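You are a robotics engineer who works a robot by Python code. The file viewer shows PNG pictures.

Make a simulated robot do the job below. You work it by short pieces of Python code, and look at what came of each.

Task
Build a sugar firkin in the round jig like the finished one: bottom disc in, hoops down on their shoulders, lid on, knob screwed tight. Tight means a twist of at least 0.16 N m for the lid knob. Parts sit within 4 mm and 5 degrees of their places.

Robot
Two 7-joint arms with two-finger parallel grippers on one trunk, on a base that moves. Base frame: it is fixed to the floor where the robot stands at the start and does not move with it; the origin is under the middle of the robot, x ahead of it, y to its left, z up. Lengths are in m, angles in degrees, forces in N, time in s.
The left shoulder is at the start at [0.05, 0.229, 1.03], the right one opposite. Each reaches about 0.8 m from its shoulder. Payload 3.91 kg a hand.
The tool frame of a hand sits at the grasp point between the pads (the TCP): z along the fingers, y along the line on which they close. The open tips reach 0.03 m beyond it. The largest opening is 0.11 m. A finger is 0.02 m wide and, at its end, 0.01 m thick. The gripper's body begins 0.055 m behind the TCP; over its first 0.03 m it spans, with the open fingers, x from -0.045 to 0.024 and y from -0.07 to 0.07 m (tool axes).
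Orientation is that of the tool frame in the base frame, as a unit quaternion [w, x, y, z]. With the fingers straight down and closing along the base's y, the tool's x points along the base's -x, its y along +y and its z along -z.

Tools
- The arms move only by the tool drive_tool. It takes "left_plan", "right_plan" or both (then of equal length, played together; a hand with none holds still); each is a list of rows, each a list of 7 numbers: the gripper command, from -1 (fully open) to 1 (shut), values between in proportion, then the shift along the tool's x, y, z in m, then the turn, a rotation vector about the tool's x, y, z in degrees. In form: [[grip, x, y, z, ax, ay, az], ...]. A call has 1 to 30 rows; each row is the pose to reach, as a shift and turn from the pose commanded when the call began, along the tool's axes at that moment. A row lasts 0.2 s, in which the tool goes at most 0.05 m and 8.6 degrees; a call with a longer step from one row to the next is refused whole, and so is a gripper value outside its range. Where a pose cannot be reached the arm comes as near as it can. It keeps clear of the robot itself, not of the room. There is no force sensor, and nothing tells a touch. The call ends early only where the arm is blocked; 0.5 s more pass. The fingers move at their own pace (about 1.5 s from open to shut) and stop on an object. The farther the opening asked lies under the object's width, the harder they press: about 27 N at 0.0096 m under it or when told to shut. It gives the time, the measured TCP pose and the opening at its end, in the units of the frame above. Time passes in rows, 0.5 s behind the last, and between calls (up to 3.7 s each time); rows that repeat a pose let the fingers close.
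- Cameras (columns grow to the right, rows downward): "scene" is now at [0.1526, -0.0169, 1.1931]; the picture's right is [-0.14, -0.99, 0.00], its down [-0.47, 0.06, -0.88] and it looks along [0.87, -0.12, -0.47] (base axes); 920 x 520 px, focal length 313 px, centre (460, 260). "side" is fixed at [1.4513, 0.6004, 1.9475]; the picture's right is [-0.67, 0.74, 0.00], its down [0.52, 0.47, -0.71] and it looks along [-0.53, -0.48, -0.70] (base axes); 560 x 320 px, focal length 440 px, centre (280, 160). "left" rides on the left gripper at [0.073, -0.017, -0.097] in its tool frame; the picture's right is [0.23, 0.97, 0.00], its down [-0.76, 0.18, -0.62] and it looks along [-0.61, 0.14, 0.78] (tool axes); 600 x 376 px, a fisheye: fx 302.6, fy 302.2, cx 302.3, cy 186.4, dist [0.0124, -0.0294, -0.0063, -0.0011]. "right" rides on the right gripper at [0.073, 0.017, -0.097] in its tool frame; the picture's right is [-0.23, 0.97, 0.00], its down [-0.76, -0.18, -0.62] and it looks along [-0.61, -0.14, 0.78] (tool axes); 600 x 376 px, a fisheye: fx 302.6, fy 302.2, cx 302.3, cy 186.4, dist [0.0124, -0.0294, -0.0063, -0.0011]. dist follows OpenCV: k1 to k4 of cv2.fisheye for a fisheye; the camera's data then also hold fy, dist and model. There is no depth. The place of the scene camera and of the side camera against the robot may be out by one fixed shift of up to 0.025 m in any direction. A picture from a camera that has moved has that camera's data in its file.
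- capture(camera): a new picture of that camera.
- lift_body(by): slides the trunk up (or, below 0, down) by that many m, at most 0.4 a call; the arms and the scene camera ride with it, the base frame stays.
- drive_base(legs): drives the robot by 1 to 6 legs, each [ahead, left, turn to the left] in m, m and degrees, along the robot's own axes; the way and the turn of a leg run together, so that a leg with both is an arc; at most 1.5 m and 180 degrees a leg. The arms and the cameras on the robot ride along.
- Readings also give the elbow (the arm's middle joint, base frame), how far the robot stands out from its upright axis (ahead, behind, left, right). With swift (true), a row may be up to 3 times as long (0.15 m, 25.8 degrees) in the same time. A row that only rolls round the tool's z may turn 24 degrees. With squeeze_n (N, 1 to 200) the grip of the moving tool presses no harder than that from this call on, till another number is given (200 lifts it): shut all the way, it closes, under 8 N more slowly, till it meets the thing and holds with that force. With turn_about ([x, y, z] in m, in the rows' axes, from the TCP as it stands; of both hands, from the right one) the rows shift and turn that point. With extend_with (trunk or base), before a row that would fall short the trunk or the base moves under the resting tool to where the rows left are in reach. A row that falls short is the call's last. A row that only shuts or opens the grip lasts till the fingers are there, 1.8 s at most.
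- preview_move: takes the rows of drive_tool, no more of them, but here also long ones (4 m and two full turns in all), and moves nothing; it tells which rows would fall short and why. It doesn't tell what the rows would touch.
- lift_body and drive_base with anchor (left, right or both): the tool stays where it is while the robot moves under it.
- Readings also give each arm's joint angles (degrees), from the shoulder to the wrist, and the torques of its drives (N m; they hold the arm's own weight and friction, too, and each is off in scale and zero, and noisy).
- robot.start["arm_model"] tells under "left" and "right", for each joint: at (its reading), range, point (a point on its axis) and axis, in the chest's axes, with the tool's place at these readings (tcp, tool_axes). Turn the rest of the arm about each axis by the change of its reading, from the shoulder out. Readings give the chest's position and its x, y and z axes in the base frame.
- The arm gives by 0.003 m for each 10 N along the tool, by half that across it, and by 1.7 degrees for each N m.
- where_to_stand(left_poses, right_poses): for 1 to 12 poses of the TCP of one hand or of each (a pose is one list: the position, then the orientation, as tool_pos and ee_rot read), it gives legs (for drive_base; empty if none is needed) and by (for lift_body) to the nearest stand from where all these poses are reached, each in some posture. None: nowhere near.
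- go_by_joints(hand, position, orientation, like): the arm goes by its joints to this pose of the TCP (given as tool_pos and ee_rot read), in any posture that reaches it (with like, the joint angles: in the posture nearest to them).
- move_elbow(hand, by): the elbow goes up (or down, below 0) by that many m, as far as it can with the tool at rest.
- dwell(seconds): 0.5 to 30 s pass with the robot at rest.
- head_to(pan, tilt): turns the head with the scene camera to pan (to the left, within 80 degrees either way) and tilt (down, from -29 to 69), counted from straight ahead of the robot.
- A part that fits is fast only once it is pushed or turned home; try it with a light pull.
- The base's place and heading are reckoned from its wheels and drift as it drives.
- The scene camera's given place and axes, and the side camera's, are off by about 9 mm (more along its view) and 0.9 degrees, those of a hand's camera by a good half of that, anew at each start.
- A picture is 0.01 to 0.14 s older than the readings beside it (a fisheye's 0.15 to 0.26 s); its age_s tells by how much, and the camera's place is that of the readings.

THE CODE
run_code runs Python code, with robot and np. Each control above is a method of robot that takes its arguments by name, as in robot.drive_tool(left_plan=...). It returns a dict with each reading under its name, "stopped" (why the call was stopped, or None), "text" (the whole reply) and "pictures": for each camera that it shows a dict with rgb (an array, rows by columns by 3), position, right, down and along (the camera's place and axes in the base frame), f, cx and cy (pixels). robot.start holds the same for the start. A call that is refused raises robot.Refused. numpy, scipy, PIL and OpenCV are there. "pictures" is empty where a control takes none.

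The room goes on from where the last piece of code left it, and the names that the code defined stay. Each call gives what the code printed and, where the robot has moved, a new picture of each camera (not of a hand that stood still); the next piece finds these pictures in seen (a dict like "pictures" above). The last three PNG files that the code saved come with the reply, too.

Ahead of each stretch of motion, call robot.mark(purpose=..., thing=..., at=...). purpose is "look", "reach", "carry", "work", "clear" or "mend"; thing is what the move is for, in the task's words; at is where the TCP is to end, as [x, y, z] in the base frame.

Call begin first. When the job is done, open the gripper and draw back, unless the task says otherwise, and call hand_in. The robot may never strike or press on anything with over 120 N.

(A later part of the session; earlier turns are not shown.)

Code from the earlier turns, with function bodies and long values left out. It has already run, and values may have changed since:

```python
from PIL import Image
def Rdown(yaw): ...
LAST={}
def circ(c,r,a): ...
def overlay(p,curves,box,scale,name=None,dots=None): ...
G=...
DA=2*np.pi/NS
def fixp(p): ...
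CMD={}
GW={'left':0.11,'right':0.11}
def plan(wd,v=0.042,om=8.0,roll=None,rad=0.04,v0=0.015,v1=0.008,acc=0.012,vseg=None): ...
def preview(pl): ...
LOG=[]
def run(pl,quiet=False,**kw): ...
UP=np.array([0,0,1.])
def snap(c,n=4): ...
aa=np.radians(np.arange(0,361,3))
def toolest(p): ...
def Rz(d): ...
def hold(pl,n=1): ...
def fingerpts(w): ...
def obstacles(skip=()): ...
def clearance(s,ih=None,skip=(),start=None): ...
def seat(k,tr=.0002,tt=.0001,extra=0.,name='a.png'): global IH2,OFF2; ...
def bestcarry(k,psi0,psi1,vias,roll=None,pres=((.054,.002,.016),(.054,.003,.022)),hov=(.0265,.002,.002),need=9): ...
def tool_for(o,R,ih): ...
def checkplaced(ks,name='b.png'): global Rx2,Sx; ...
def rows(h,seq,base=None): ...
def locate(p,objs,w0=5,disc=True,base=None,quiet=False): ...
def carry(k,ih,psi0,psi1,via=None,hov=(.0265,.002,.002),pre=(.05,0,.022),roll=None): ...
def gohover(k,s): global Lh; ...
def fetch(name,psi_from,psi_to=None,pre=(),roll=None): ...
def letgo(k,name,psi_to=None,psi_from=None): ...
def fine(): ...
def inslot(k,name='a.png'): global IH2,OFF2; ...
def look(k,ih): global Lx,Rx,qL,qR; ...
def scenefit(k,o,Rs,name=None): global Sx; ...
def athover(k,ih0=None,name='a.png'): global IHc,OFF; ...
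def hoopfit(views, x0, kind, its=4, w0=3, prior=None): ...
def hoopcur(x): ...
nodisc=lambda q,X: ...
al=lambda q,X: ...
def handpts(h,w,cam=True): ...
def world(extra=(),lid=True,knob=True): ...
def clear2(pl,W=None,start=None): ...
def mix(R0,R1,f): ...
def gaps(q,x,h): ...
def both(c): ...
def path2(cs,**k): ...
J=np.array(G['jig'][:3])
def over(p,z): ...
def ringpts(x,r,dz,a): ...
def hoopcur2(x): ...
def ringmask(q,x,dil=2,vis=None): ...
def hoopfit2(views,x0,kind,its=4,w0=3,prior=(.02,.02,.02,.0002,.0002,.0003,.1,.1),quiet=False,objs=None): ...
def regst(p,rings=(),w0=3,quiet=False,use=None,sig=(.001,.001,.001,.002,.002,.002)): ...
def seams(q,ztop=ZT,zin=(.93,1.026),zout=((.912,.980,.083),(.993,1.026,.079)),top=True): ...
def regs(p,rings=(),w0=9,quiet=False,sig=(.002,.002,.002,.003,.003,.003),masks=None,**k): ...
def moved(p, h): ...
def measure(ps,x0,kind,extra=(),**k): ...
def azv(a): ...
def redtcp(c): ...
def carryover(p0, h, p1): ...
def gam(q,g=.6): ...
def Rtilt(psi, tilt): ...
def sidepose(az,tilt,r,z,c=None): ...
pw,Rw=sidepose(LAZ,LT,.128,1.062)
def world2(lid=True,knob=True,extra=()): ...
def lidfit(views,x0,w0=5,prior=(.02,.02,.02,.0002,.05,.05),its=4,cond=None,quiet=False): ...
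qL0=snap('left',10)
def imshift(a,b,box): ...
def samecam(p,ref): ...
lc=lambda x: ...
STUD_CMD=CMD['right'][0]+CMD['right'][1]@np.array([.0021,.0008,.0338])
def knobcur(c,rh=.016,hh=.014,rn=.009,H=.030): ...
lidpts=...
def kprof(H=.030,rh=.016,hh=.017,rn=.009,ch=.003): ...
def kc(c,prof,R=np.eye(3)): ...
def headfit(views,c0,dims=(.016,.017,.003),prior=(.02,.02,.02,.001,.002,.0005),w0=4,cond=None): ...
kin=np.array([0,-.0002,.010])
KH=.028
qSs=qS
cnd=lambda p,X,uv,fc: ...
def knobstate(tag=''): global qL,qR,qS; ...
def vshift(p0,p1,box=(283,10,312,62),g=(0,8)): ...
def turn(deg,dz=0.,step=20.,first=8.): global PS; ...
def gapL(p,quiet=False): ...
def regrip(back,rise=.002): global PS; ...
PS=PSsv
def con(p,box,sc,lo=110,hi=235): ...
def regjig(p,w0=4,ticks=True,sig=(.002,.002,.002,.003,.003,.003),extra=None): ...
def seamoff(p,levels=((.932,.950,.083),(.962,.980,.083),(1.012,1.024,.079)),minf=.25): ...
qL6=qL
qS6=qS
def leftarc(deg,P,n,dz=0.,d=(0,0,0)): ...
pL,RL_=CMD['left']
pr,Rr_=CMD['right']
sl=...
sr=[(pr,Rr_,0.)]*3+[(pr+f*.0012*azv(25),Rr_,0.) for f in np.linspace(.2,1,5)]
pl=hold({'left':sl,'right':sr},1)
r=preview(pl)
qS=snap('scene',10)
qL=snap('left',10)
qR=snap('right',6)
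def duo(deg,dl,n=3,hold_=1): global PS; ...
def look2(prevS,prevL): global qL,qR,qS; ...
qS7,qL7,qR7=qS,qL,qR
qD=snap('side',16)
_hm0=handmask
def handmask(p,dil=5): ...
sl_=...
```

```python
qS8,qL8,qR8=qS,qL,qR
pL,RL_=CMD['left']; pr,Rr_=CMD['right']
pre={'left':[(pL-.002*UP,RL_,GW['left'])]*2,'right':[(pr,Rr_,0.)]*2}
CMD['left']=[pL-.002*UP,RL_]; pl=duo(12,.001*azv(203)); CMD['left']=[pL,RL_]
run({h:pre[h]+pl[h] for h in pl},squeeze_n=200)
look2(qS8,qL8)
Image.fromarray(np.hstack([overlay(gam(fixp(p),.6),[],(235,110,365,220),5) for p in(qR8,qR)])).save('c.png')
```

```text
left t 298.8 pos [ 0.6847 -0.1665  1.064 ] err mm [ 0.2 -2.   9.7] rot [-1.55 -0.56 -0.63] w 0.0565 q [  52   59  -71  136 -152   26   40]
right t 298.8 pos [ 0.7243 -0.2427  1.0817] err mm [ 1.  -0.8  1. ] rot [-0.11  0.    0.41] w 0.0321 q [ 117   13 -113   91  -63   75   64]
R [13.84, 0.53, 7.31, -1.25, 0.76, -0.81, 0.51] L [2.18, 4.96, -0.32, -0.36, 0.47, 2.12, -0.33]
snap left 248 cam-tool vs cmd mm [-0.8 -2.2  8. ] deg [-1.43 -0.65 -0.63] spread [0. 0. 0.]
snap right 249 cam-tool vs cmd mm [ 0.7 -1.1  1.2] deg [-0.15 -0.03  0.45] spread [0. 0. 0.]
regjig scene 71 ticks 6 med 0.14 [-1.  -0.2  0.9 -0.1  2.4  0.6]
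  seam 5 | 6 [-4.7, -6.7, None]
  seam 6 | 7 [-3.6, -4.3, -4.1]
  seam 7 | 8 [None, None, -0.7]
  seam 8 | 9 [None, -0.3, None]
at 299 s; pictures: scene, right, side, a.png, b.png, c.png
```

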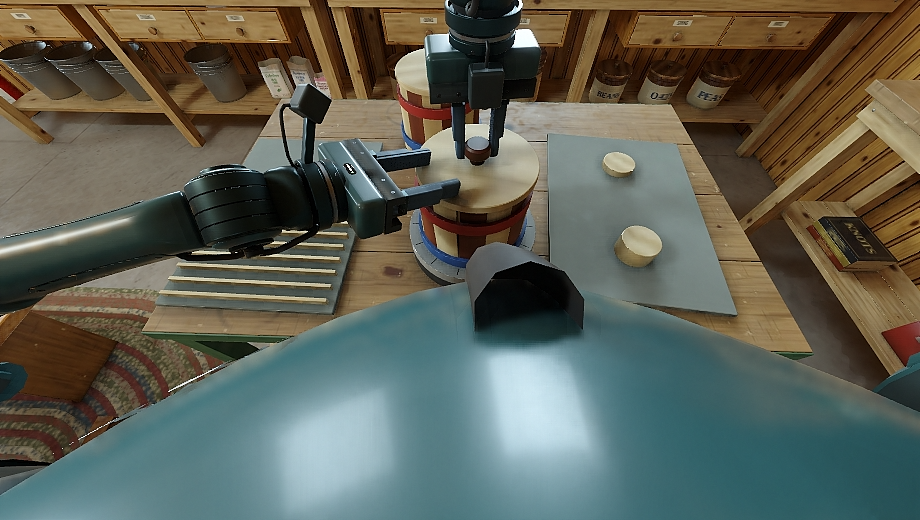

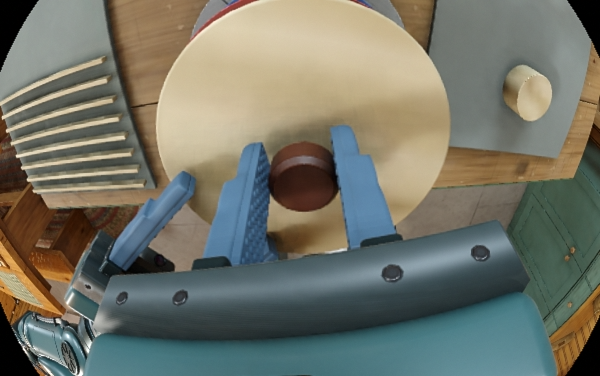

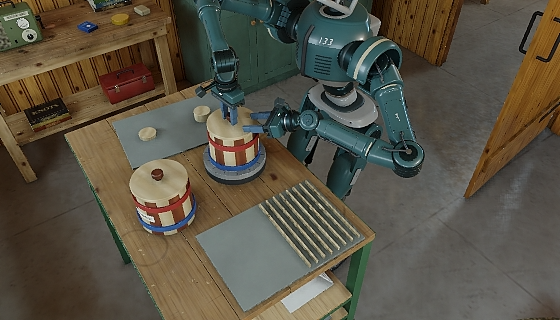

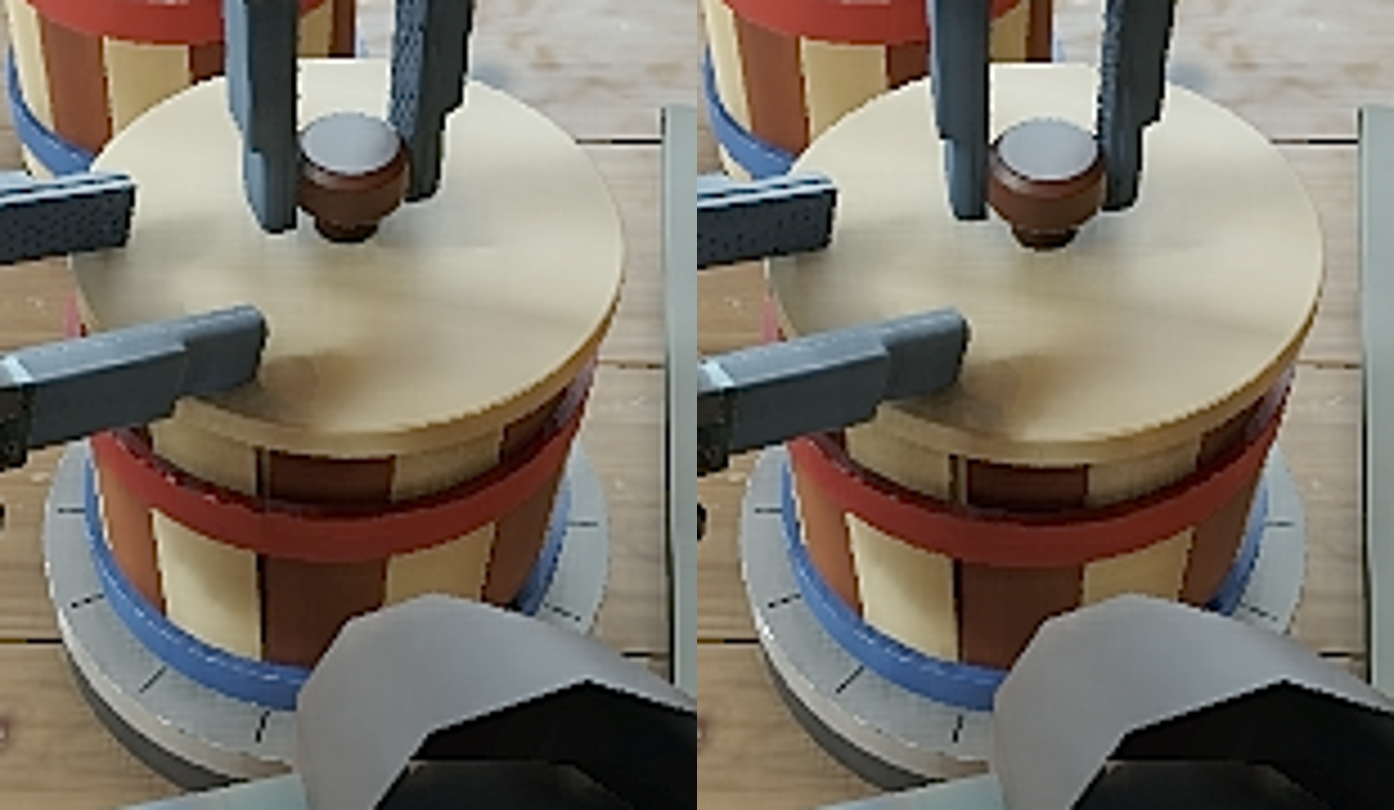

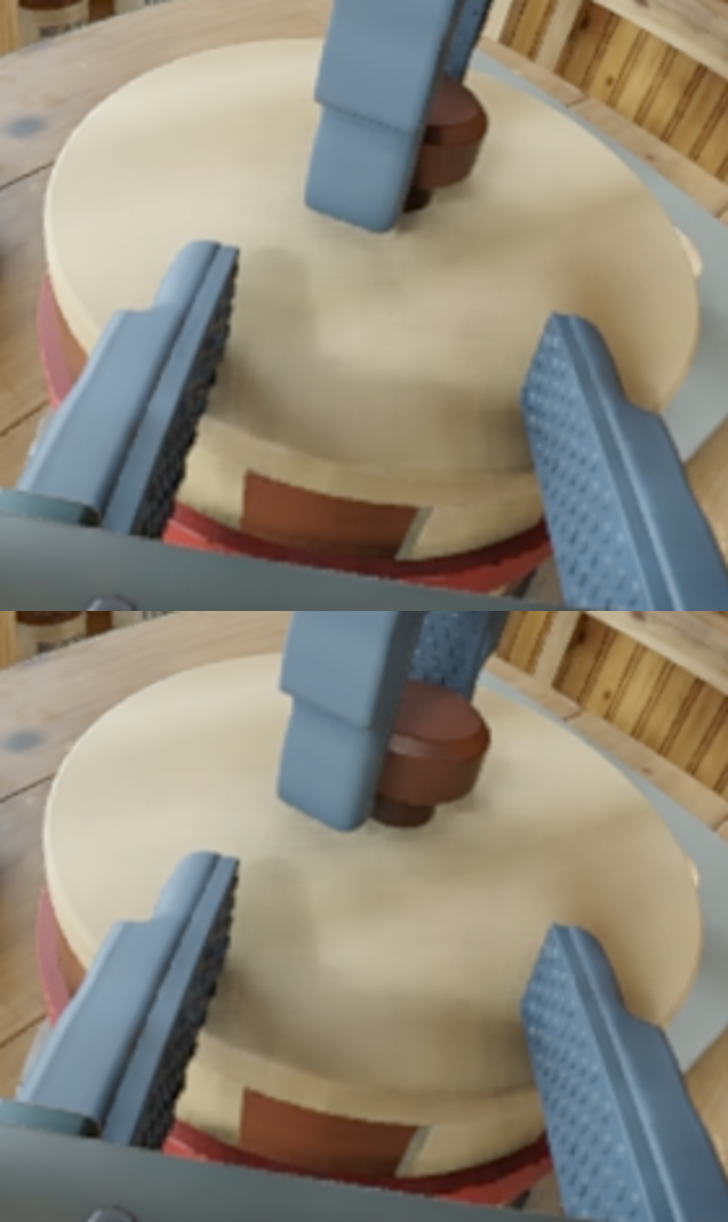

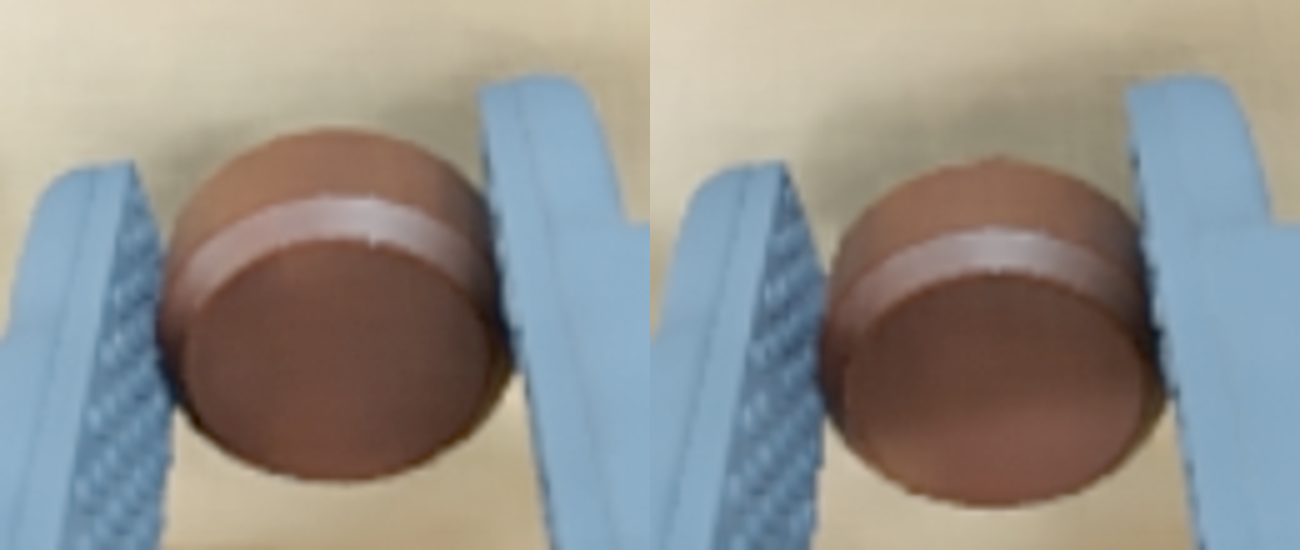

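```python
def lidS(p,boxes):
    p['boxes']=boxes; x=lidfit([p],np.r_[J[:2]+[-.001,0],1.042,.081,0,0],w0=4,prior=(.02,.02,.0001,.0001,.0005,.0005),quiet=True); return x
def lidS2(p,boxes,z):
    p['boxes']=boxes; x=lidfit([p],np.r_[J[:2]+[-.001,0],z,.081,0,0],w0=4,prior=(.02,.02,1e-5,.001,1e-4,1e-4),quiet=True); return x
bx=[(330,120,462,205),(448,100,510,165)]
for nm,p in(('before',qSs),('1470',qS6),('arc',qS7),('+12',qS8),('+24',qS)):
    x=lidS2(p,bx,1.042); print(nm,np.round((x[:2]-J[:2])*1e3,1),x[3].round(4))
t,Rt=toolest(qR); x=headfit([qR],t+Rt@(kin+[-.005,0,0]),dims=(.0168,.0148,.003),prior=(.02,.02,.0005,.0001,.0002,.0001),w0=6); print('knob in tool',Rt.T@(x[:3]-t),'base',x[:3]-np.r_[STUD_CMD[:2],0],Rt[:,0])
overlay(fixp(qR),kc(x[:3],kprof(KH,.0168,.0148)),(235,110,365,230),6,'c.png',qR['kd']);
```

```text
before [ 0.4 -0.5] 0.0822
1470 [-0.3 -1.8] 0.0826
arc [-0.8 -0.8] 0.0831
+12 [-1.8 -0.8] 0.0826
+24 [-3.8 -0.2] 0.0836
knob [ 0.7156 -0.2423  1.0718  0.0168  0.0148  0.003 ] [('right', 49, np.float64(0.13))]
knob in tool [-0.0085 -0.0001  0.0101] base [-0.0066  0.0001  1.0718] [ 0.9968 -0.0793  0.0007]
at 299 s; pictures: c.png
```

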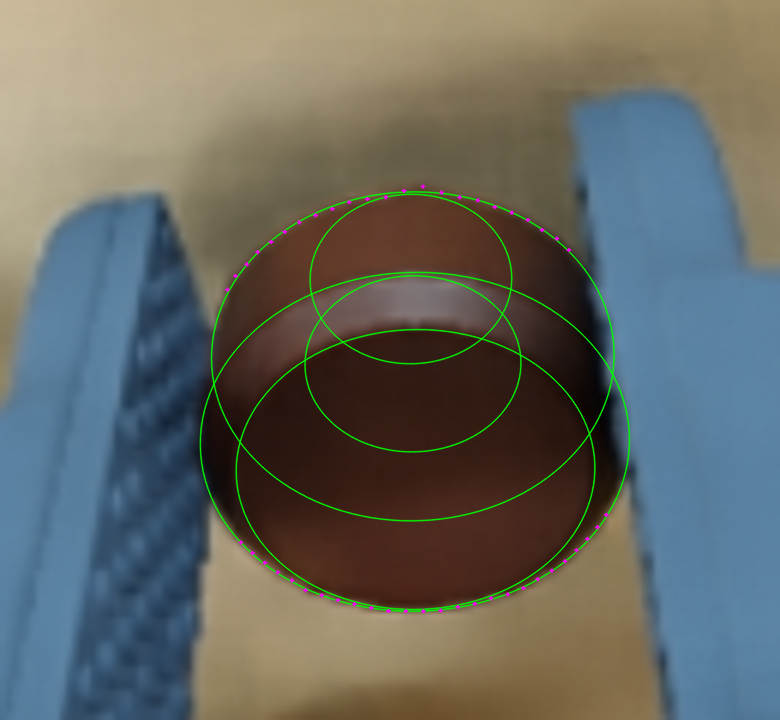

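```python
pL,RL_=CMD['left']; pr,Rr_=CMD['right']; w=GW['left']
pw2,Rw2=sidepose(116,64,.135,1.058)
s=[(pL+f*(.0105*UP+.003*azv(15)),RL_,w) for f in(.35,.7,1.)]
CMD['left']=[s[-1][0],RL_]
s2=plan({'left':[(s[-1][0]+.012*UP,None,None),(pw2,Rw2,.09)]},v=.025,v0=.006,v1=.008,rad=.008)['left']; CMD['left']=[pL,RL_]
pl={'left':s+s2,'right':[(pr,Rr_,0.)]*3+[(pr+.001*UP,Rr_,.052)]*len(s2)}
r=preview(pl); c=clear2(pl,world2(lid=False,knob=False,extra=[lidpts])); assert 'every row' in r['text']
robot.mark(purpose='clear',thing='lid',at=[float(x) for x in pw2])
qS9,qL9=qS,qL
run(hold(pl,2))
look2(qS9,qL9); x=lidS2(qS,[(330,120,412,215),(448,100,510,165)],1.042); print('lid',np.round((x[:2]-J[:2])*1e3,1),x[3].round(4))
t,Rt=toolest(qR); x=headfit([qR],t+Rt@(kin+[-.004,0,0]),dims=(.0168,.0148,.003),prior=(.02,.02,.02,.0001,.0002,.0001),w0=7); print('knob in tool',Rt.T@(x[:3]-t),'base',x[:3]-np.r_[STUD_CMD[:2],0])
```

```text
8 rows: left hand would fall short: row 7, 8 (row 7: joint 4 at its end (1 is at the shoulder); short by 0.015 m and 2.0 degrees; the last pose is in reach with the trunk moved by 0.05 m; with extend_with the robot looks for a place from which the rows are in reach)
left [ 0  2  4 14 17 32 52 62]
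right [ 1  1  1 10 10 10 10 10]
between [45 44 43 17 34 56 77 86]
Traceback (most recent call last):
  File "code145", line 8, in <module>
    r=preview(pl); c=clear2(pl,world2(lid=False,knob=False,extra=[lidpts])); assert 'every row' in r['text']
                                                                                    ^^^^^^^^^^^^^^^^^^^^^^^^
AssertionError
at 299 s; pictures: scene, side
```

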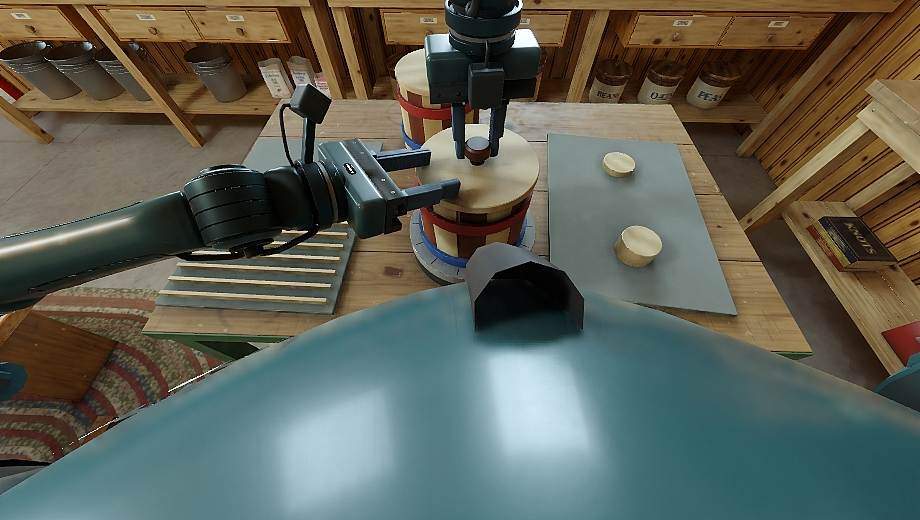

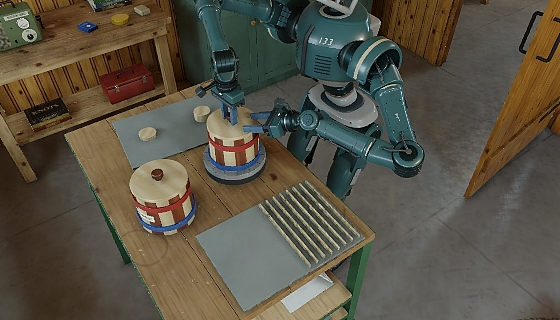

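```python
CMD['left']=[s[-1][0],RL_]
s2=plan({'left':[(s[-1][0]+.012*UP+.006*azv(110),mix(RL_,Rw,.1),None),(pw,Rw,.1)]},v=.025,v0=.006,v1=.008,rad=.008)['left']; CMD['left']=[pL,RL_]
pl={'left':s+s2,'right':[(pr,Rr_,0.)]*3+[(pr+.001*UP,Rr_,.048)]*len(s2)}
r=preview(pl); c=clear2(pl,world2(lid=False,knob=False,extra=[lidpts])); assert 'every row' in r['text']
robot.mark(purpose='clear',thing='lid',at=[float(x) for x in pw])
qS9,qL9=qS,qL
run(hold(pl,2))
look2(qS9,qL0); x=lidS2(qS,[(330,120,412,215),(448,100,510,165)],1.042); print('lid',np.round((x[:2]-J[:2])*1e3,1),x[3].round(4))
t,Rt=toolest(qR); x=headfit([qR],t+Rt@(kin+[-.004,0,0]),dims=(.0168,.0148,.003),prior=(.02,.02,.02,.0001,.0002,.0001),w0=7); print('knob in tool',Rt.T@(x[:3]-t),'base',x[:3]-np.r_[STUD_CMD[:2],0])
```

```text
7 rows: every row is in reach
left [ 0  2  4 14 23 45 59]
right [ 1  1  1 10 10 10 10]
between [45 44 43 23 47 72 79]
left t 301.4 pos [ 0.6705 -0.1017  1.0863] err mm [ 0.4 -0.6  1.4] rot [ 0.29 -0.03  0.11] w 0.0999 q [  72   75  -79  141 -108   28   12]
right t 301.4 pos [ 0.7233 -0.2412  1.0821] err mm [0.  0.7 0.4] rot [-0.11  0.12  0.3 ] w 0.0486 q [ 117   13 -113   91  -63   75   64]
R [13.9, 1.78, 6.18, -1.45, 0.07, -0.15, 0.12] L [6.84, 1.82, 6.65, 1.58, -0.13, -0.9, -0.09]
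snap left 251 cam-tool vs cmd mm [ 0.6 -1.   0.1] deg [ 0.21 -0.03  0.07] spread [0. 0. 0.]
snap right 252 cam-tool vs cmd mm [0.9 1.  0.6] deg [-0.17  0.2   0.17] spread [0. 0. 0.]
regjig scene 73 ticks 6 med 0.17 [-0.6 -0.5  1.3 -0.4  1.4  0.6]
  seam 5 | 6 [-1.5, -1.3, None]
  seam 6 | 7 [-2.4, -2.1, -1.0]
  seam 7 | 8 [None, None, -0.2]
  seam 8 | 9 [None, -1.0, None]
lid [-2.9 -1.6] 0.0821
knob [ 0.7174 -0.2424  1.0714  0.0168  0.0143  0.003 ] [('right', 74, np.float64(0.09))]
knob in tool [-0.0066  0.002   0.011 ] base [-0.0048 -0.      1.0714]
at 301 s; pictures: scene, right, left, side, a.png, b.png
```

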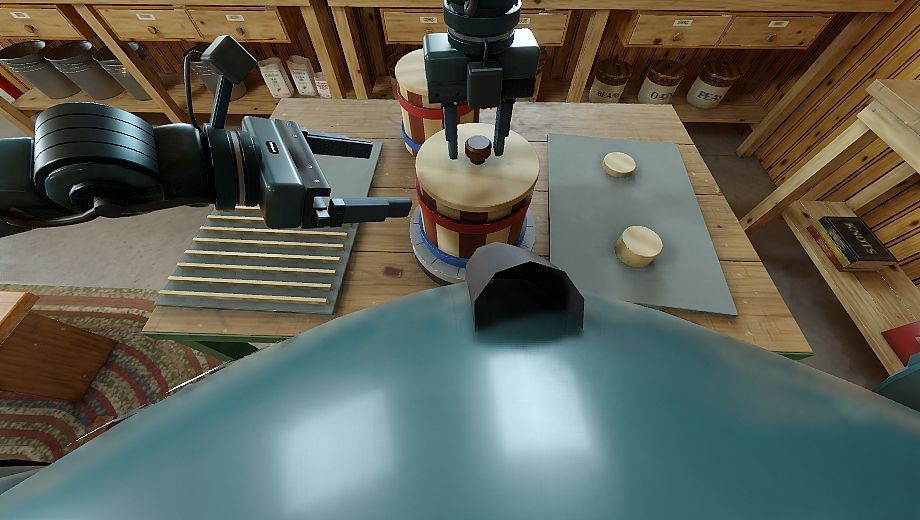

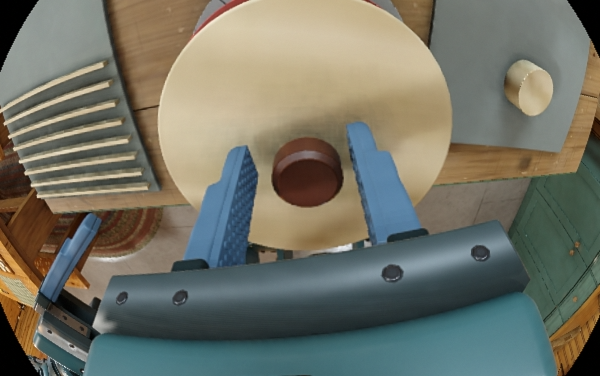

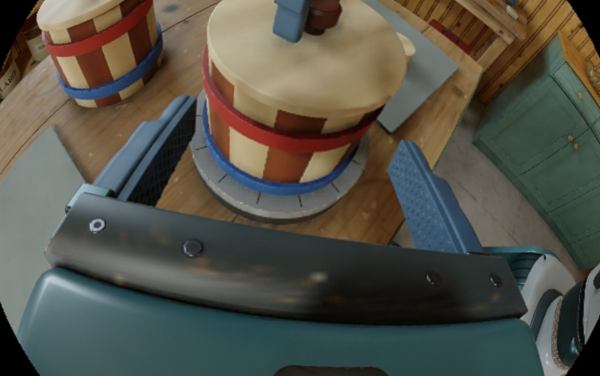

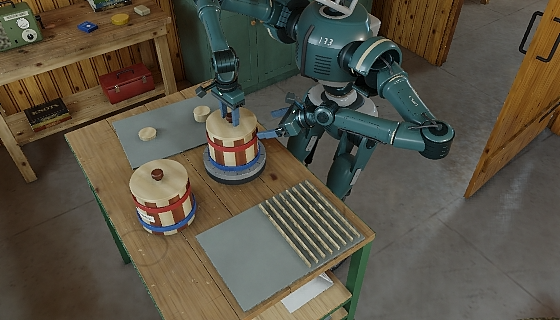

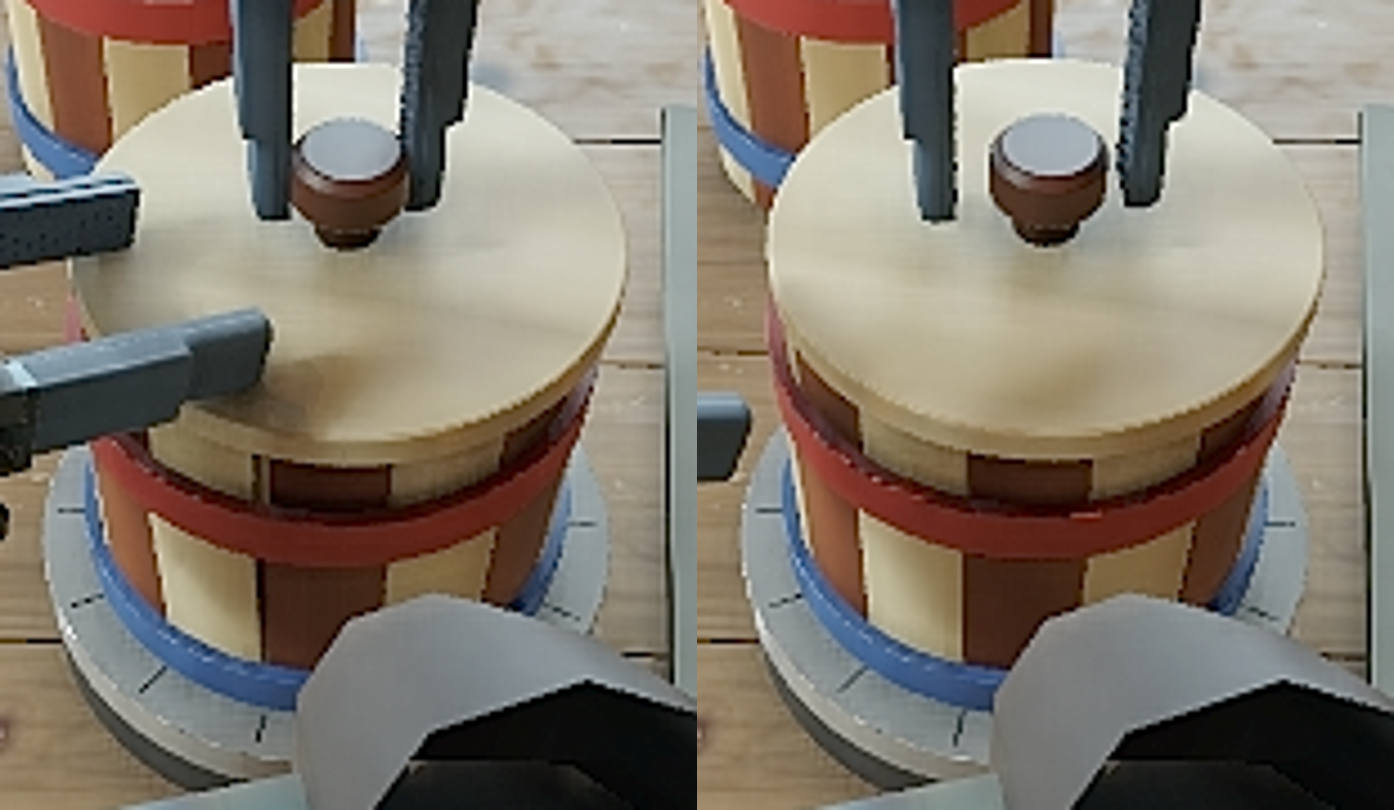

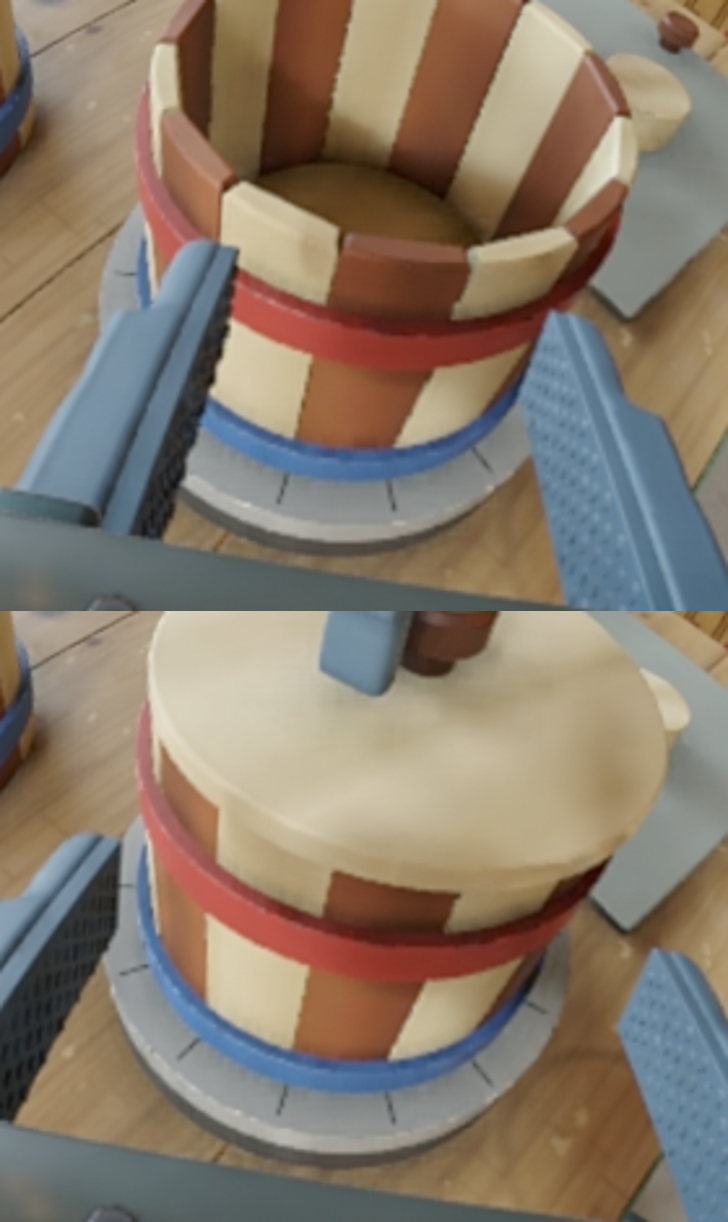

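```python
regjig(qL,w0=5); seamoff(qL)
a0=dict(qL0); a0['rgb']=qL0['rgb']; regjig(a0,w0=5); seamoff(a0)
cL=lambda p,X,uv,fc:~((uv[:,0]>265)&(uv[:,0]<350)&(uv[:,1]<45))
xa=lidfit([qL],np.r_[J[:2]+[-.004,0],1.0425,.081,0,0],w0=5,prior=(.02,.02,.001,.0003,.001,.001),cond=cL); print(np.round((xa[:2]-J[:2])*1e3,1))
qS['boxes']=[(330,120,412,215),(440,100,515,165)]
xb=lidfit([qL,qS],xa,w0=3,prior=(.02,.02,.02,.002,.003,.003),cond=lambda p,X,uv,fc:cL(p,X,uv,fc) if p['cam']=='left' else np.ones(len(X),bool)); print(np.round((xb[:2]-J[:2])*1e3,1))
overlay(gam(fixp(qL)),lc(xb)+[circ([J[0],J[1],1.042],.081,aa)],(185,0,420,230),4.3,'a.png',qL['ldots']);
```

```text
regjig left 56 ticks 6 med 0.31 [-0.8  1.3  3.  -1.1  2.5  3.3]
  seam 3 | 4 [-1.1, -1.0, -1.5]
  seam 4 | 5 [-1.8, -1.6, -1.0]
  seam 5 | 6 [-2.5, -2.6, -2.4]
regjig left 30 ticks 3 med 0.18 [-0.5  1.   1.6  0.3 -2.3 -1. ]
  seam 4 | 5 [-1.6, -1.3, -0.8]
  seam 5 | 6 [-0.4, -0.3, -0.4]
   left 62 0.21;lid [ 0.7178 -0.2406  1.0421  0.081 ] [-0.01  0.01]
[-3.6  1.3]
   left 57 0.31;   scene 80 0.2;lid [ 0.7197 -0.2435  1.0406  0.0825] [-0.07  0.03]
[-1.7 -1.6]
at 301 s; pictures: a.png
```

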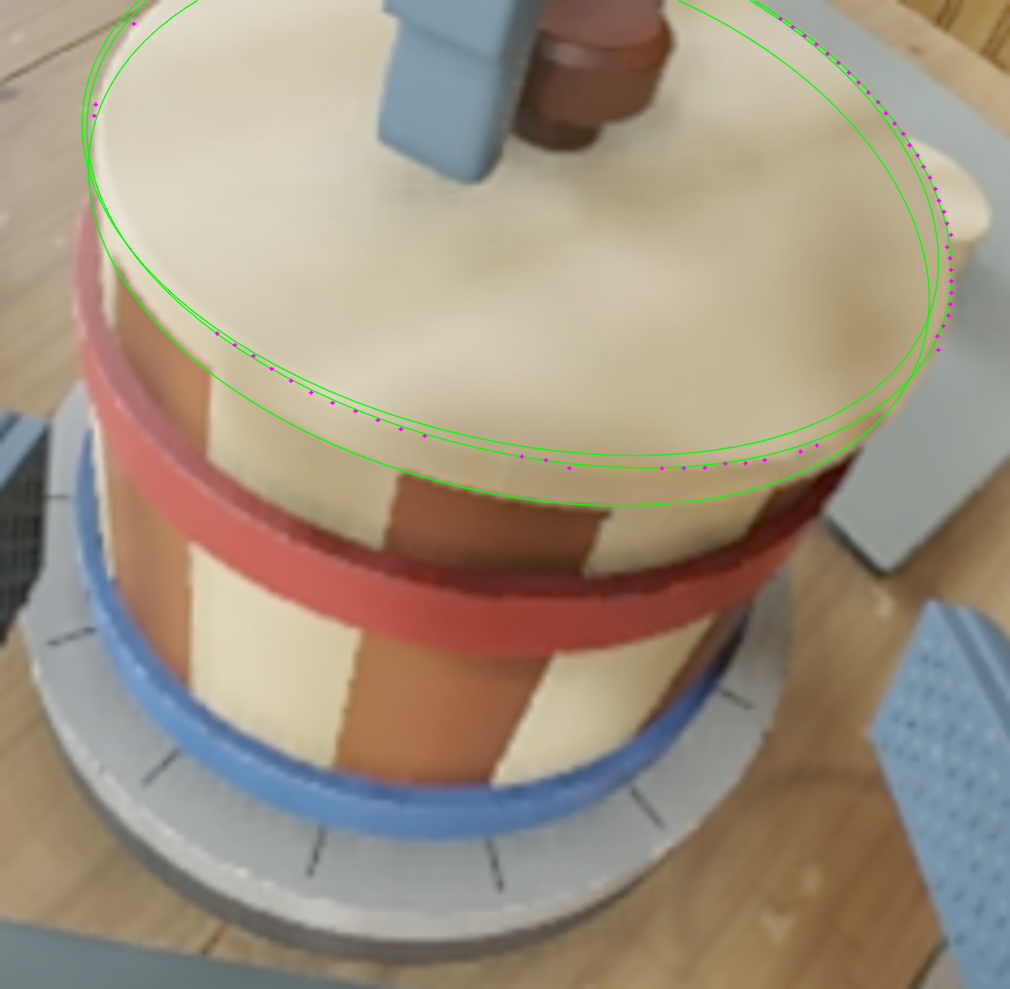

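```python
pr,Rr_=CMD['right']; pc=pr+[-.0062,-.0012,0]; pe=pc+[.0036,.0008,0]
robot.mark(purpose='mend',thing='lid',at=[float(x) for x in pe])
qS10,qL10=qS,qL
run({'right':[((pr+pc)/2,Rr_,.046),(pc,Rr_,.044),(pc,Rr_,.044),(pc,Rr_,0.)]+[(pc+f*(pe-pc),Rr_,0.) for f in(.35,.7,1,1)]},squeeze_n=12)
look2(qS10,qL10)
def lidnow():
    x=lidS2(qS,[(330,120,412,215),(440,100,515,165)],1.042); print('scene lid',np.round((x[:2]-J[:2])*1e3,1),x[3].round(4),'(was 0.4,-0.5 when centred)')
    regjig(qL,w0=5); seamoff(qL)
    xa=lidfit([qL],np.r_[J[:2],1.042,.082,0,0],w0=5,prior=(.02,.02,.001,.0005,.001,.001),cond=cL); print('left lid',np.round((xa[:2]-J[:2])*1e3,1),'along az20',np.round((xa[:3]-J)@azv(20)*1e3,1))
    overlay(gam(fixp(qL)),lc(np.r_[J[:2],1.0415,.0822,0,0]),(185,0,420,230),4.3,'c.png')
lidnow()
t,Rt=toolest(qR); x=headfit([qR],t+Rt@kin,dims=(.0168,.0148,.003),prior=(.02,.02,.02,.0001,.0002,.0001),w0=5); print('knob in tool',Rt.T@(x[:3]-t),'base',x[:3]-np.r_[STUD_CMD[:2],0])
```

```text
right t 304.3 pos [ 0.7218 -0.2426  1.0827] err mm [ 1.1 -0.3  1. ] rot [0.12 0.11 0.07] w 0.0327 q [ 118   13 -114   92  -62   74   64]
R [13.67, 0.92, 5.91, -2.27, 0.07, -0.04, 0.13] L [7.32, 2.21, 6.67, 1.62, -0.14, -0.85, -0.12]
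snap left 254 cam-tool vs cmd mm [ 0.6 -1.  -0. ] deg [ 0.21 -0.01  0.07] spread [0. 0. 0.]
snap right 255 cam-tool vs cmd mm [-0.6  0.2  0.3] deg [0.01 0.18 0.15] spread [0. 0. 0.]
regjig scene 73 ticks 6 med 0.18 [-0.6 -0.4  1.2 -0.4  1.5  0.7]
  seam 5 | 6 [-1.5, -1.2, None]
  seam 6 | 7 [-2.4, -2.0, -0.7]
  seam 7 | 8 [None, None, -0.2]
  seam 8 | 9 [None, -1.2, -0.7]
scene lid [ 0.9 -0.2] 0.082 (was 0.4,-0.5 when centred)
regjig left 54 ticks 6 med 0.31 [-0.9  1.3  3.3 -0.9  2.9  3.4]
  seam 3 | 4 [-1.0, -0.9, -1.2]
  seam 4 | 5 [-1.8, -1.5, -0.9]
  seam 5 | 6 [-2.3, -2.4, -2.4]
   left 64 0.23;lid [ 0.7216 -0.2399  1.0418  0.081 ] [-0.01  0.  ]
left lid [0.2 2. ] along az20 0.9
knob [ 0.7207 -0.2419  1.0707  0.0168  0.0148  0.003 ] [('right', 49, np.float64(0.08))]
knob in tool [ 0.0006 -0.0002  0.0114] base [-0.0015  0.0005  1.0707]
at 304 s; pictures: scene, right, side, a.png, b.png, c.png
```

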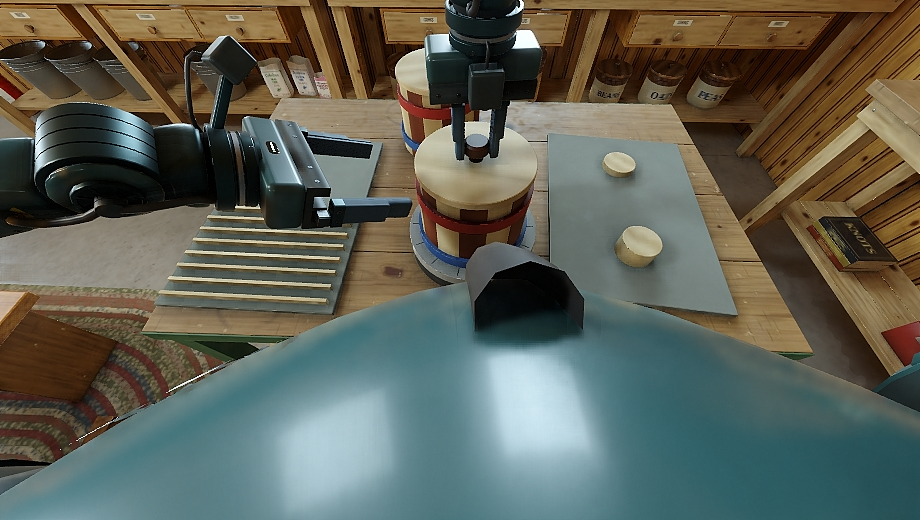

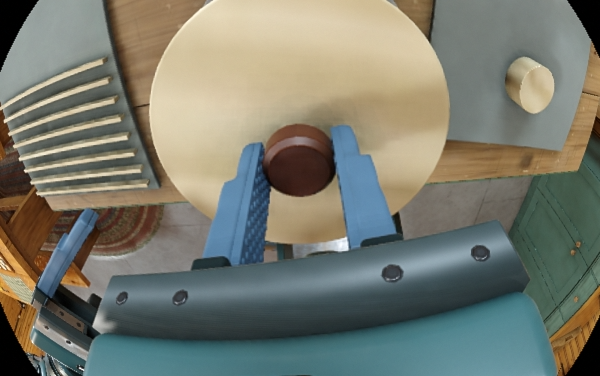

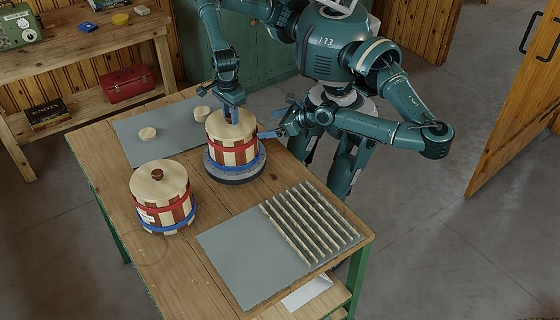

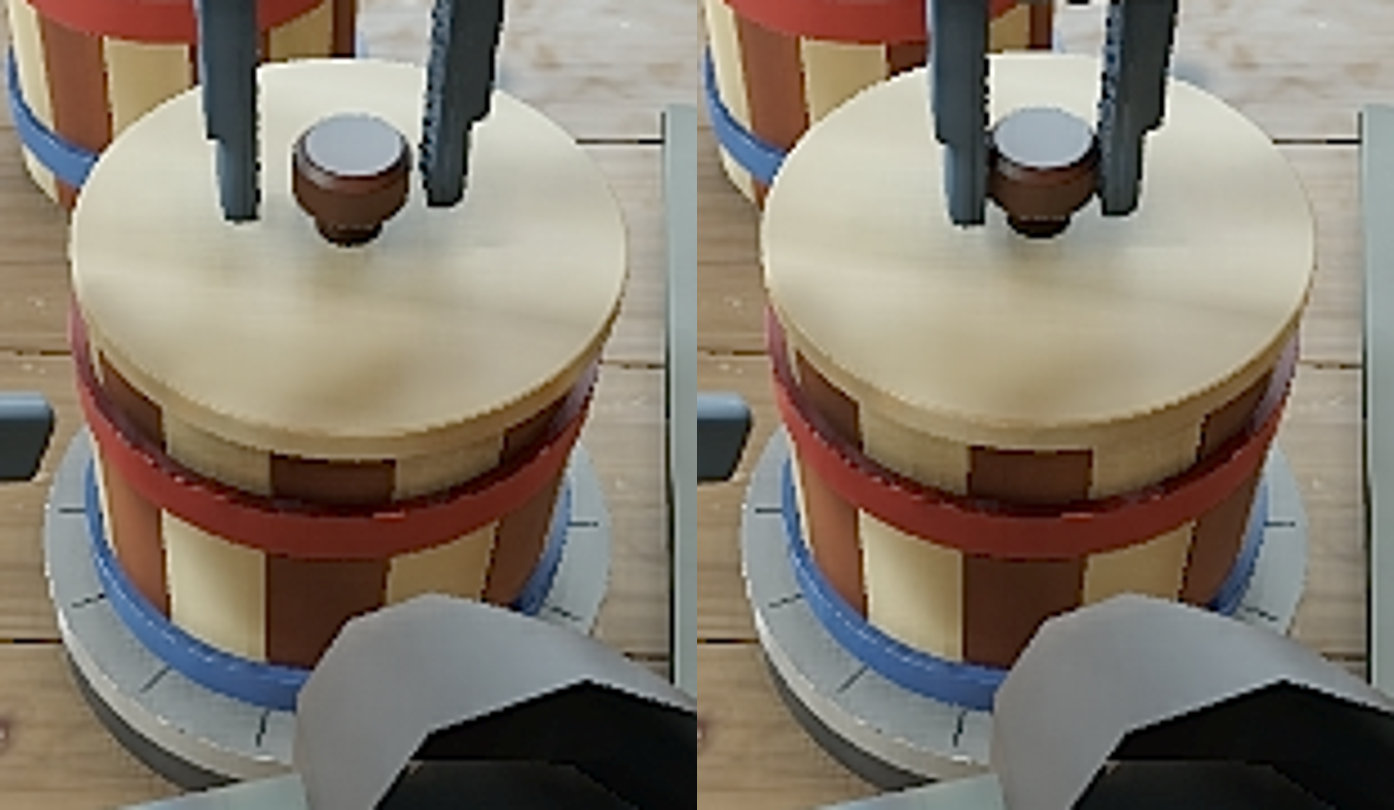

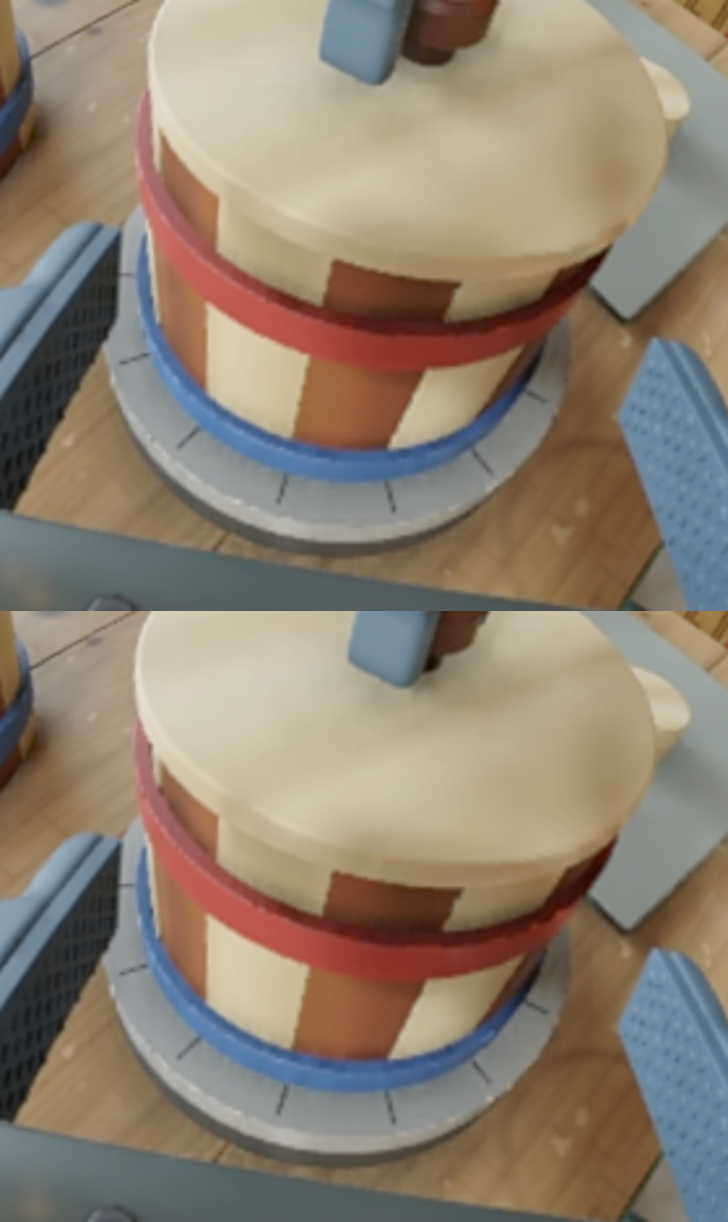

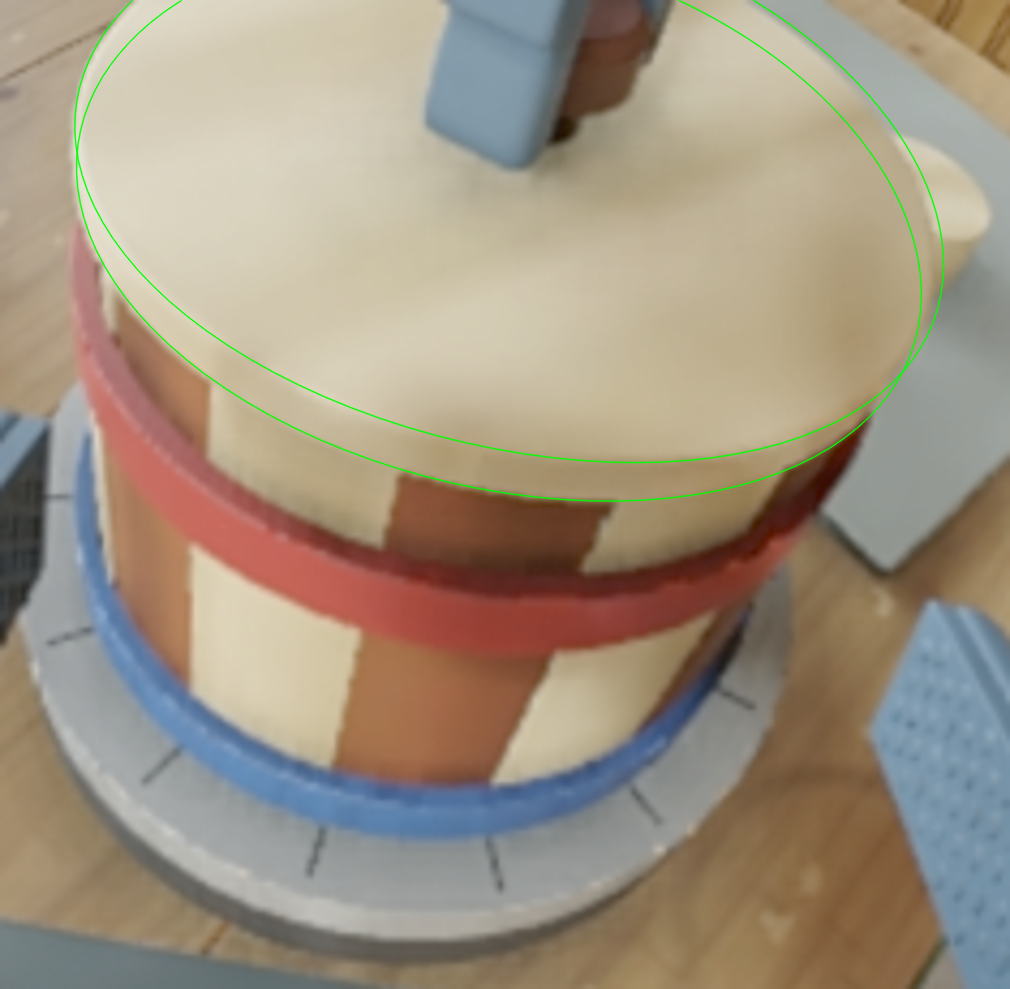

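```python
pr,Rr_=CMD['right']; pL,RL_=CMD['left']
pre={'right':[(pr,Rr_,.06)],'left':[(pL,RL_,GW['left'])]}
GW['right']=.06
pre_=np.array([.72,-.445,1.125])
go=plan({'right':[(pr+.055*UP,None,.08),(pre_,Rz(20)@Rr_,.11)],'left':[(pL+[.01,.012,.012],None,None),(pL+[.055,.075,.045],Rz(-14)@RL_,.11)]},v0=.012,v1=.01,rad=.025)
GW['right']=0.
pl={h:pre[h]+go[h] for h in go}
knobpts=np.vstack([circ([J[0],J[1],z],r,aa[::4]) for z in(1.056,1.063,1.07) for r in(.0168,.008)])
r=preview(pl); c=clear2(pl,world2(lid=False,knob=False,extra=[lidpts,knobpts])); assert 'every row' in r['text']
robot.mark(purpose='clear',thing='knob',at=[float(x) for x in pre_])
run(hold(pl,1),squeeze_n=200)
qS=snap('scene',10); qL=snap('left',10); qR=snap('right',10); qD=snap('side',16)
for p in(qS,qL,qR,qD):
    regjig(p,w0=2 if p['cam']=='side' else 5,sig=(.003,)*6); seamoff(p)
x=lidS2(qS,[(462,130,492,168)],1.042); print('scene lid',np.round((x[:2]-J[:2])*1e3,1),x[3].round(4))
overlay(gam(fixp(qS),.75),[],(385,35,560,290),4,'a.png'); overlay(fixp(qD),[],(115,90,285,245),6,'b.png')
```

```text
9 rows: every row is in reach
right [10 16 33 34 34 56 58 69 78]
left [ 59  62  68  79  91 104 117 126 131]
between [ 78  82  94 122 164 213 260 292 310]
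right t 307.1 pos [ 0.7199 -0.4456  1.1249] err mm [-0.1 -0.6 -0.1] rot [ 0.13 -0.1   0.06] w 0.1073 q [ 122   43 -115   95  -67   86   22]
left t 307.1 pos [ 0.7262 -0.0281  1.1305] err mm [ 1.1 -2.   0.6] rot [0.11 0.08 0.1 ] w 0.1095 q [ 73  79 -70 119 -47  47 -51]
snap left 257 cam-tool vs cmd mm [ 1.3 -0.1  0.3] deg [0.21 0.09 0.14] spread [0. 0. 0.]
snap right 258 cam-tool vs cmd mm [-1.2  0.8  0.2] deg [ 0.18 -0.08  0.04] spread [0. 0. 0.]
regjig scene 73 ticks 6 med 0.19 [-0.8 -0.7  1.2 -1.2  1.9  1. ]
  seam 5 | 6 [-1.2, -1.2, -0.5]
  seam 6 | 7 [-2.1, -1.7, -0.4]
  seam 7 | 8 [None, None, -0.2]
  seam 8 | 9 [None, -1.3, -0.7]
regjig left 80 ticks 7 med 0.28 [0.  1.6 3.2 0.4 2.2 2.3]
  seam 2 | 3 [-1.4, -1.7, -0.5]
  seam 3 | 4 [-1.1, -1.2, -1.0]
  seam 4 | 5 [-1.3, -1.4, -0.8]
  seam 5 | 6 [-1.8, -1.4, -2.1]
regjig right 48 ticks 5 med 0.09 [ 1.8 -1.4 -0.5 -0.5  1.2 -1.2]
  seam 10 | 11 [0.3, -0.4, -0.4]
  seam 11 | 12 [-0.5, -0.7, -0.3]
  seam 12 | 13 [-0.3, -0.2, -0.9]
  seam 13 | 0 [None, None, -0.6]
regjig side 63 ticks 7 med 0.22 [-0.9  0.5 12.  -0.7 -0.5  1.1]
  seam 0 | 1 [-1.0, -0.6, -0.5]
  seam 1 | 2 [-1.4, -1.2, -0.5]
  seam 2 | 3 [-1.4, -1.5, -0.6]
  seam 3 | 4 [-1.9, -2.9, -2.9]
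  seam 4 | 5 [-3.4, -3.0, -3.1]
scene lid [ 0.9 -0.3] 0.0822
at 307 s; pictures: scene, right, left, side, a.png, b.png
```

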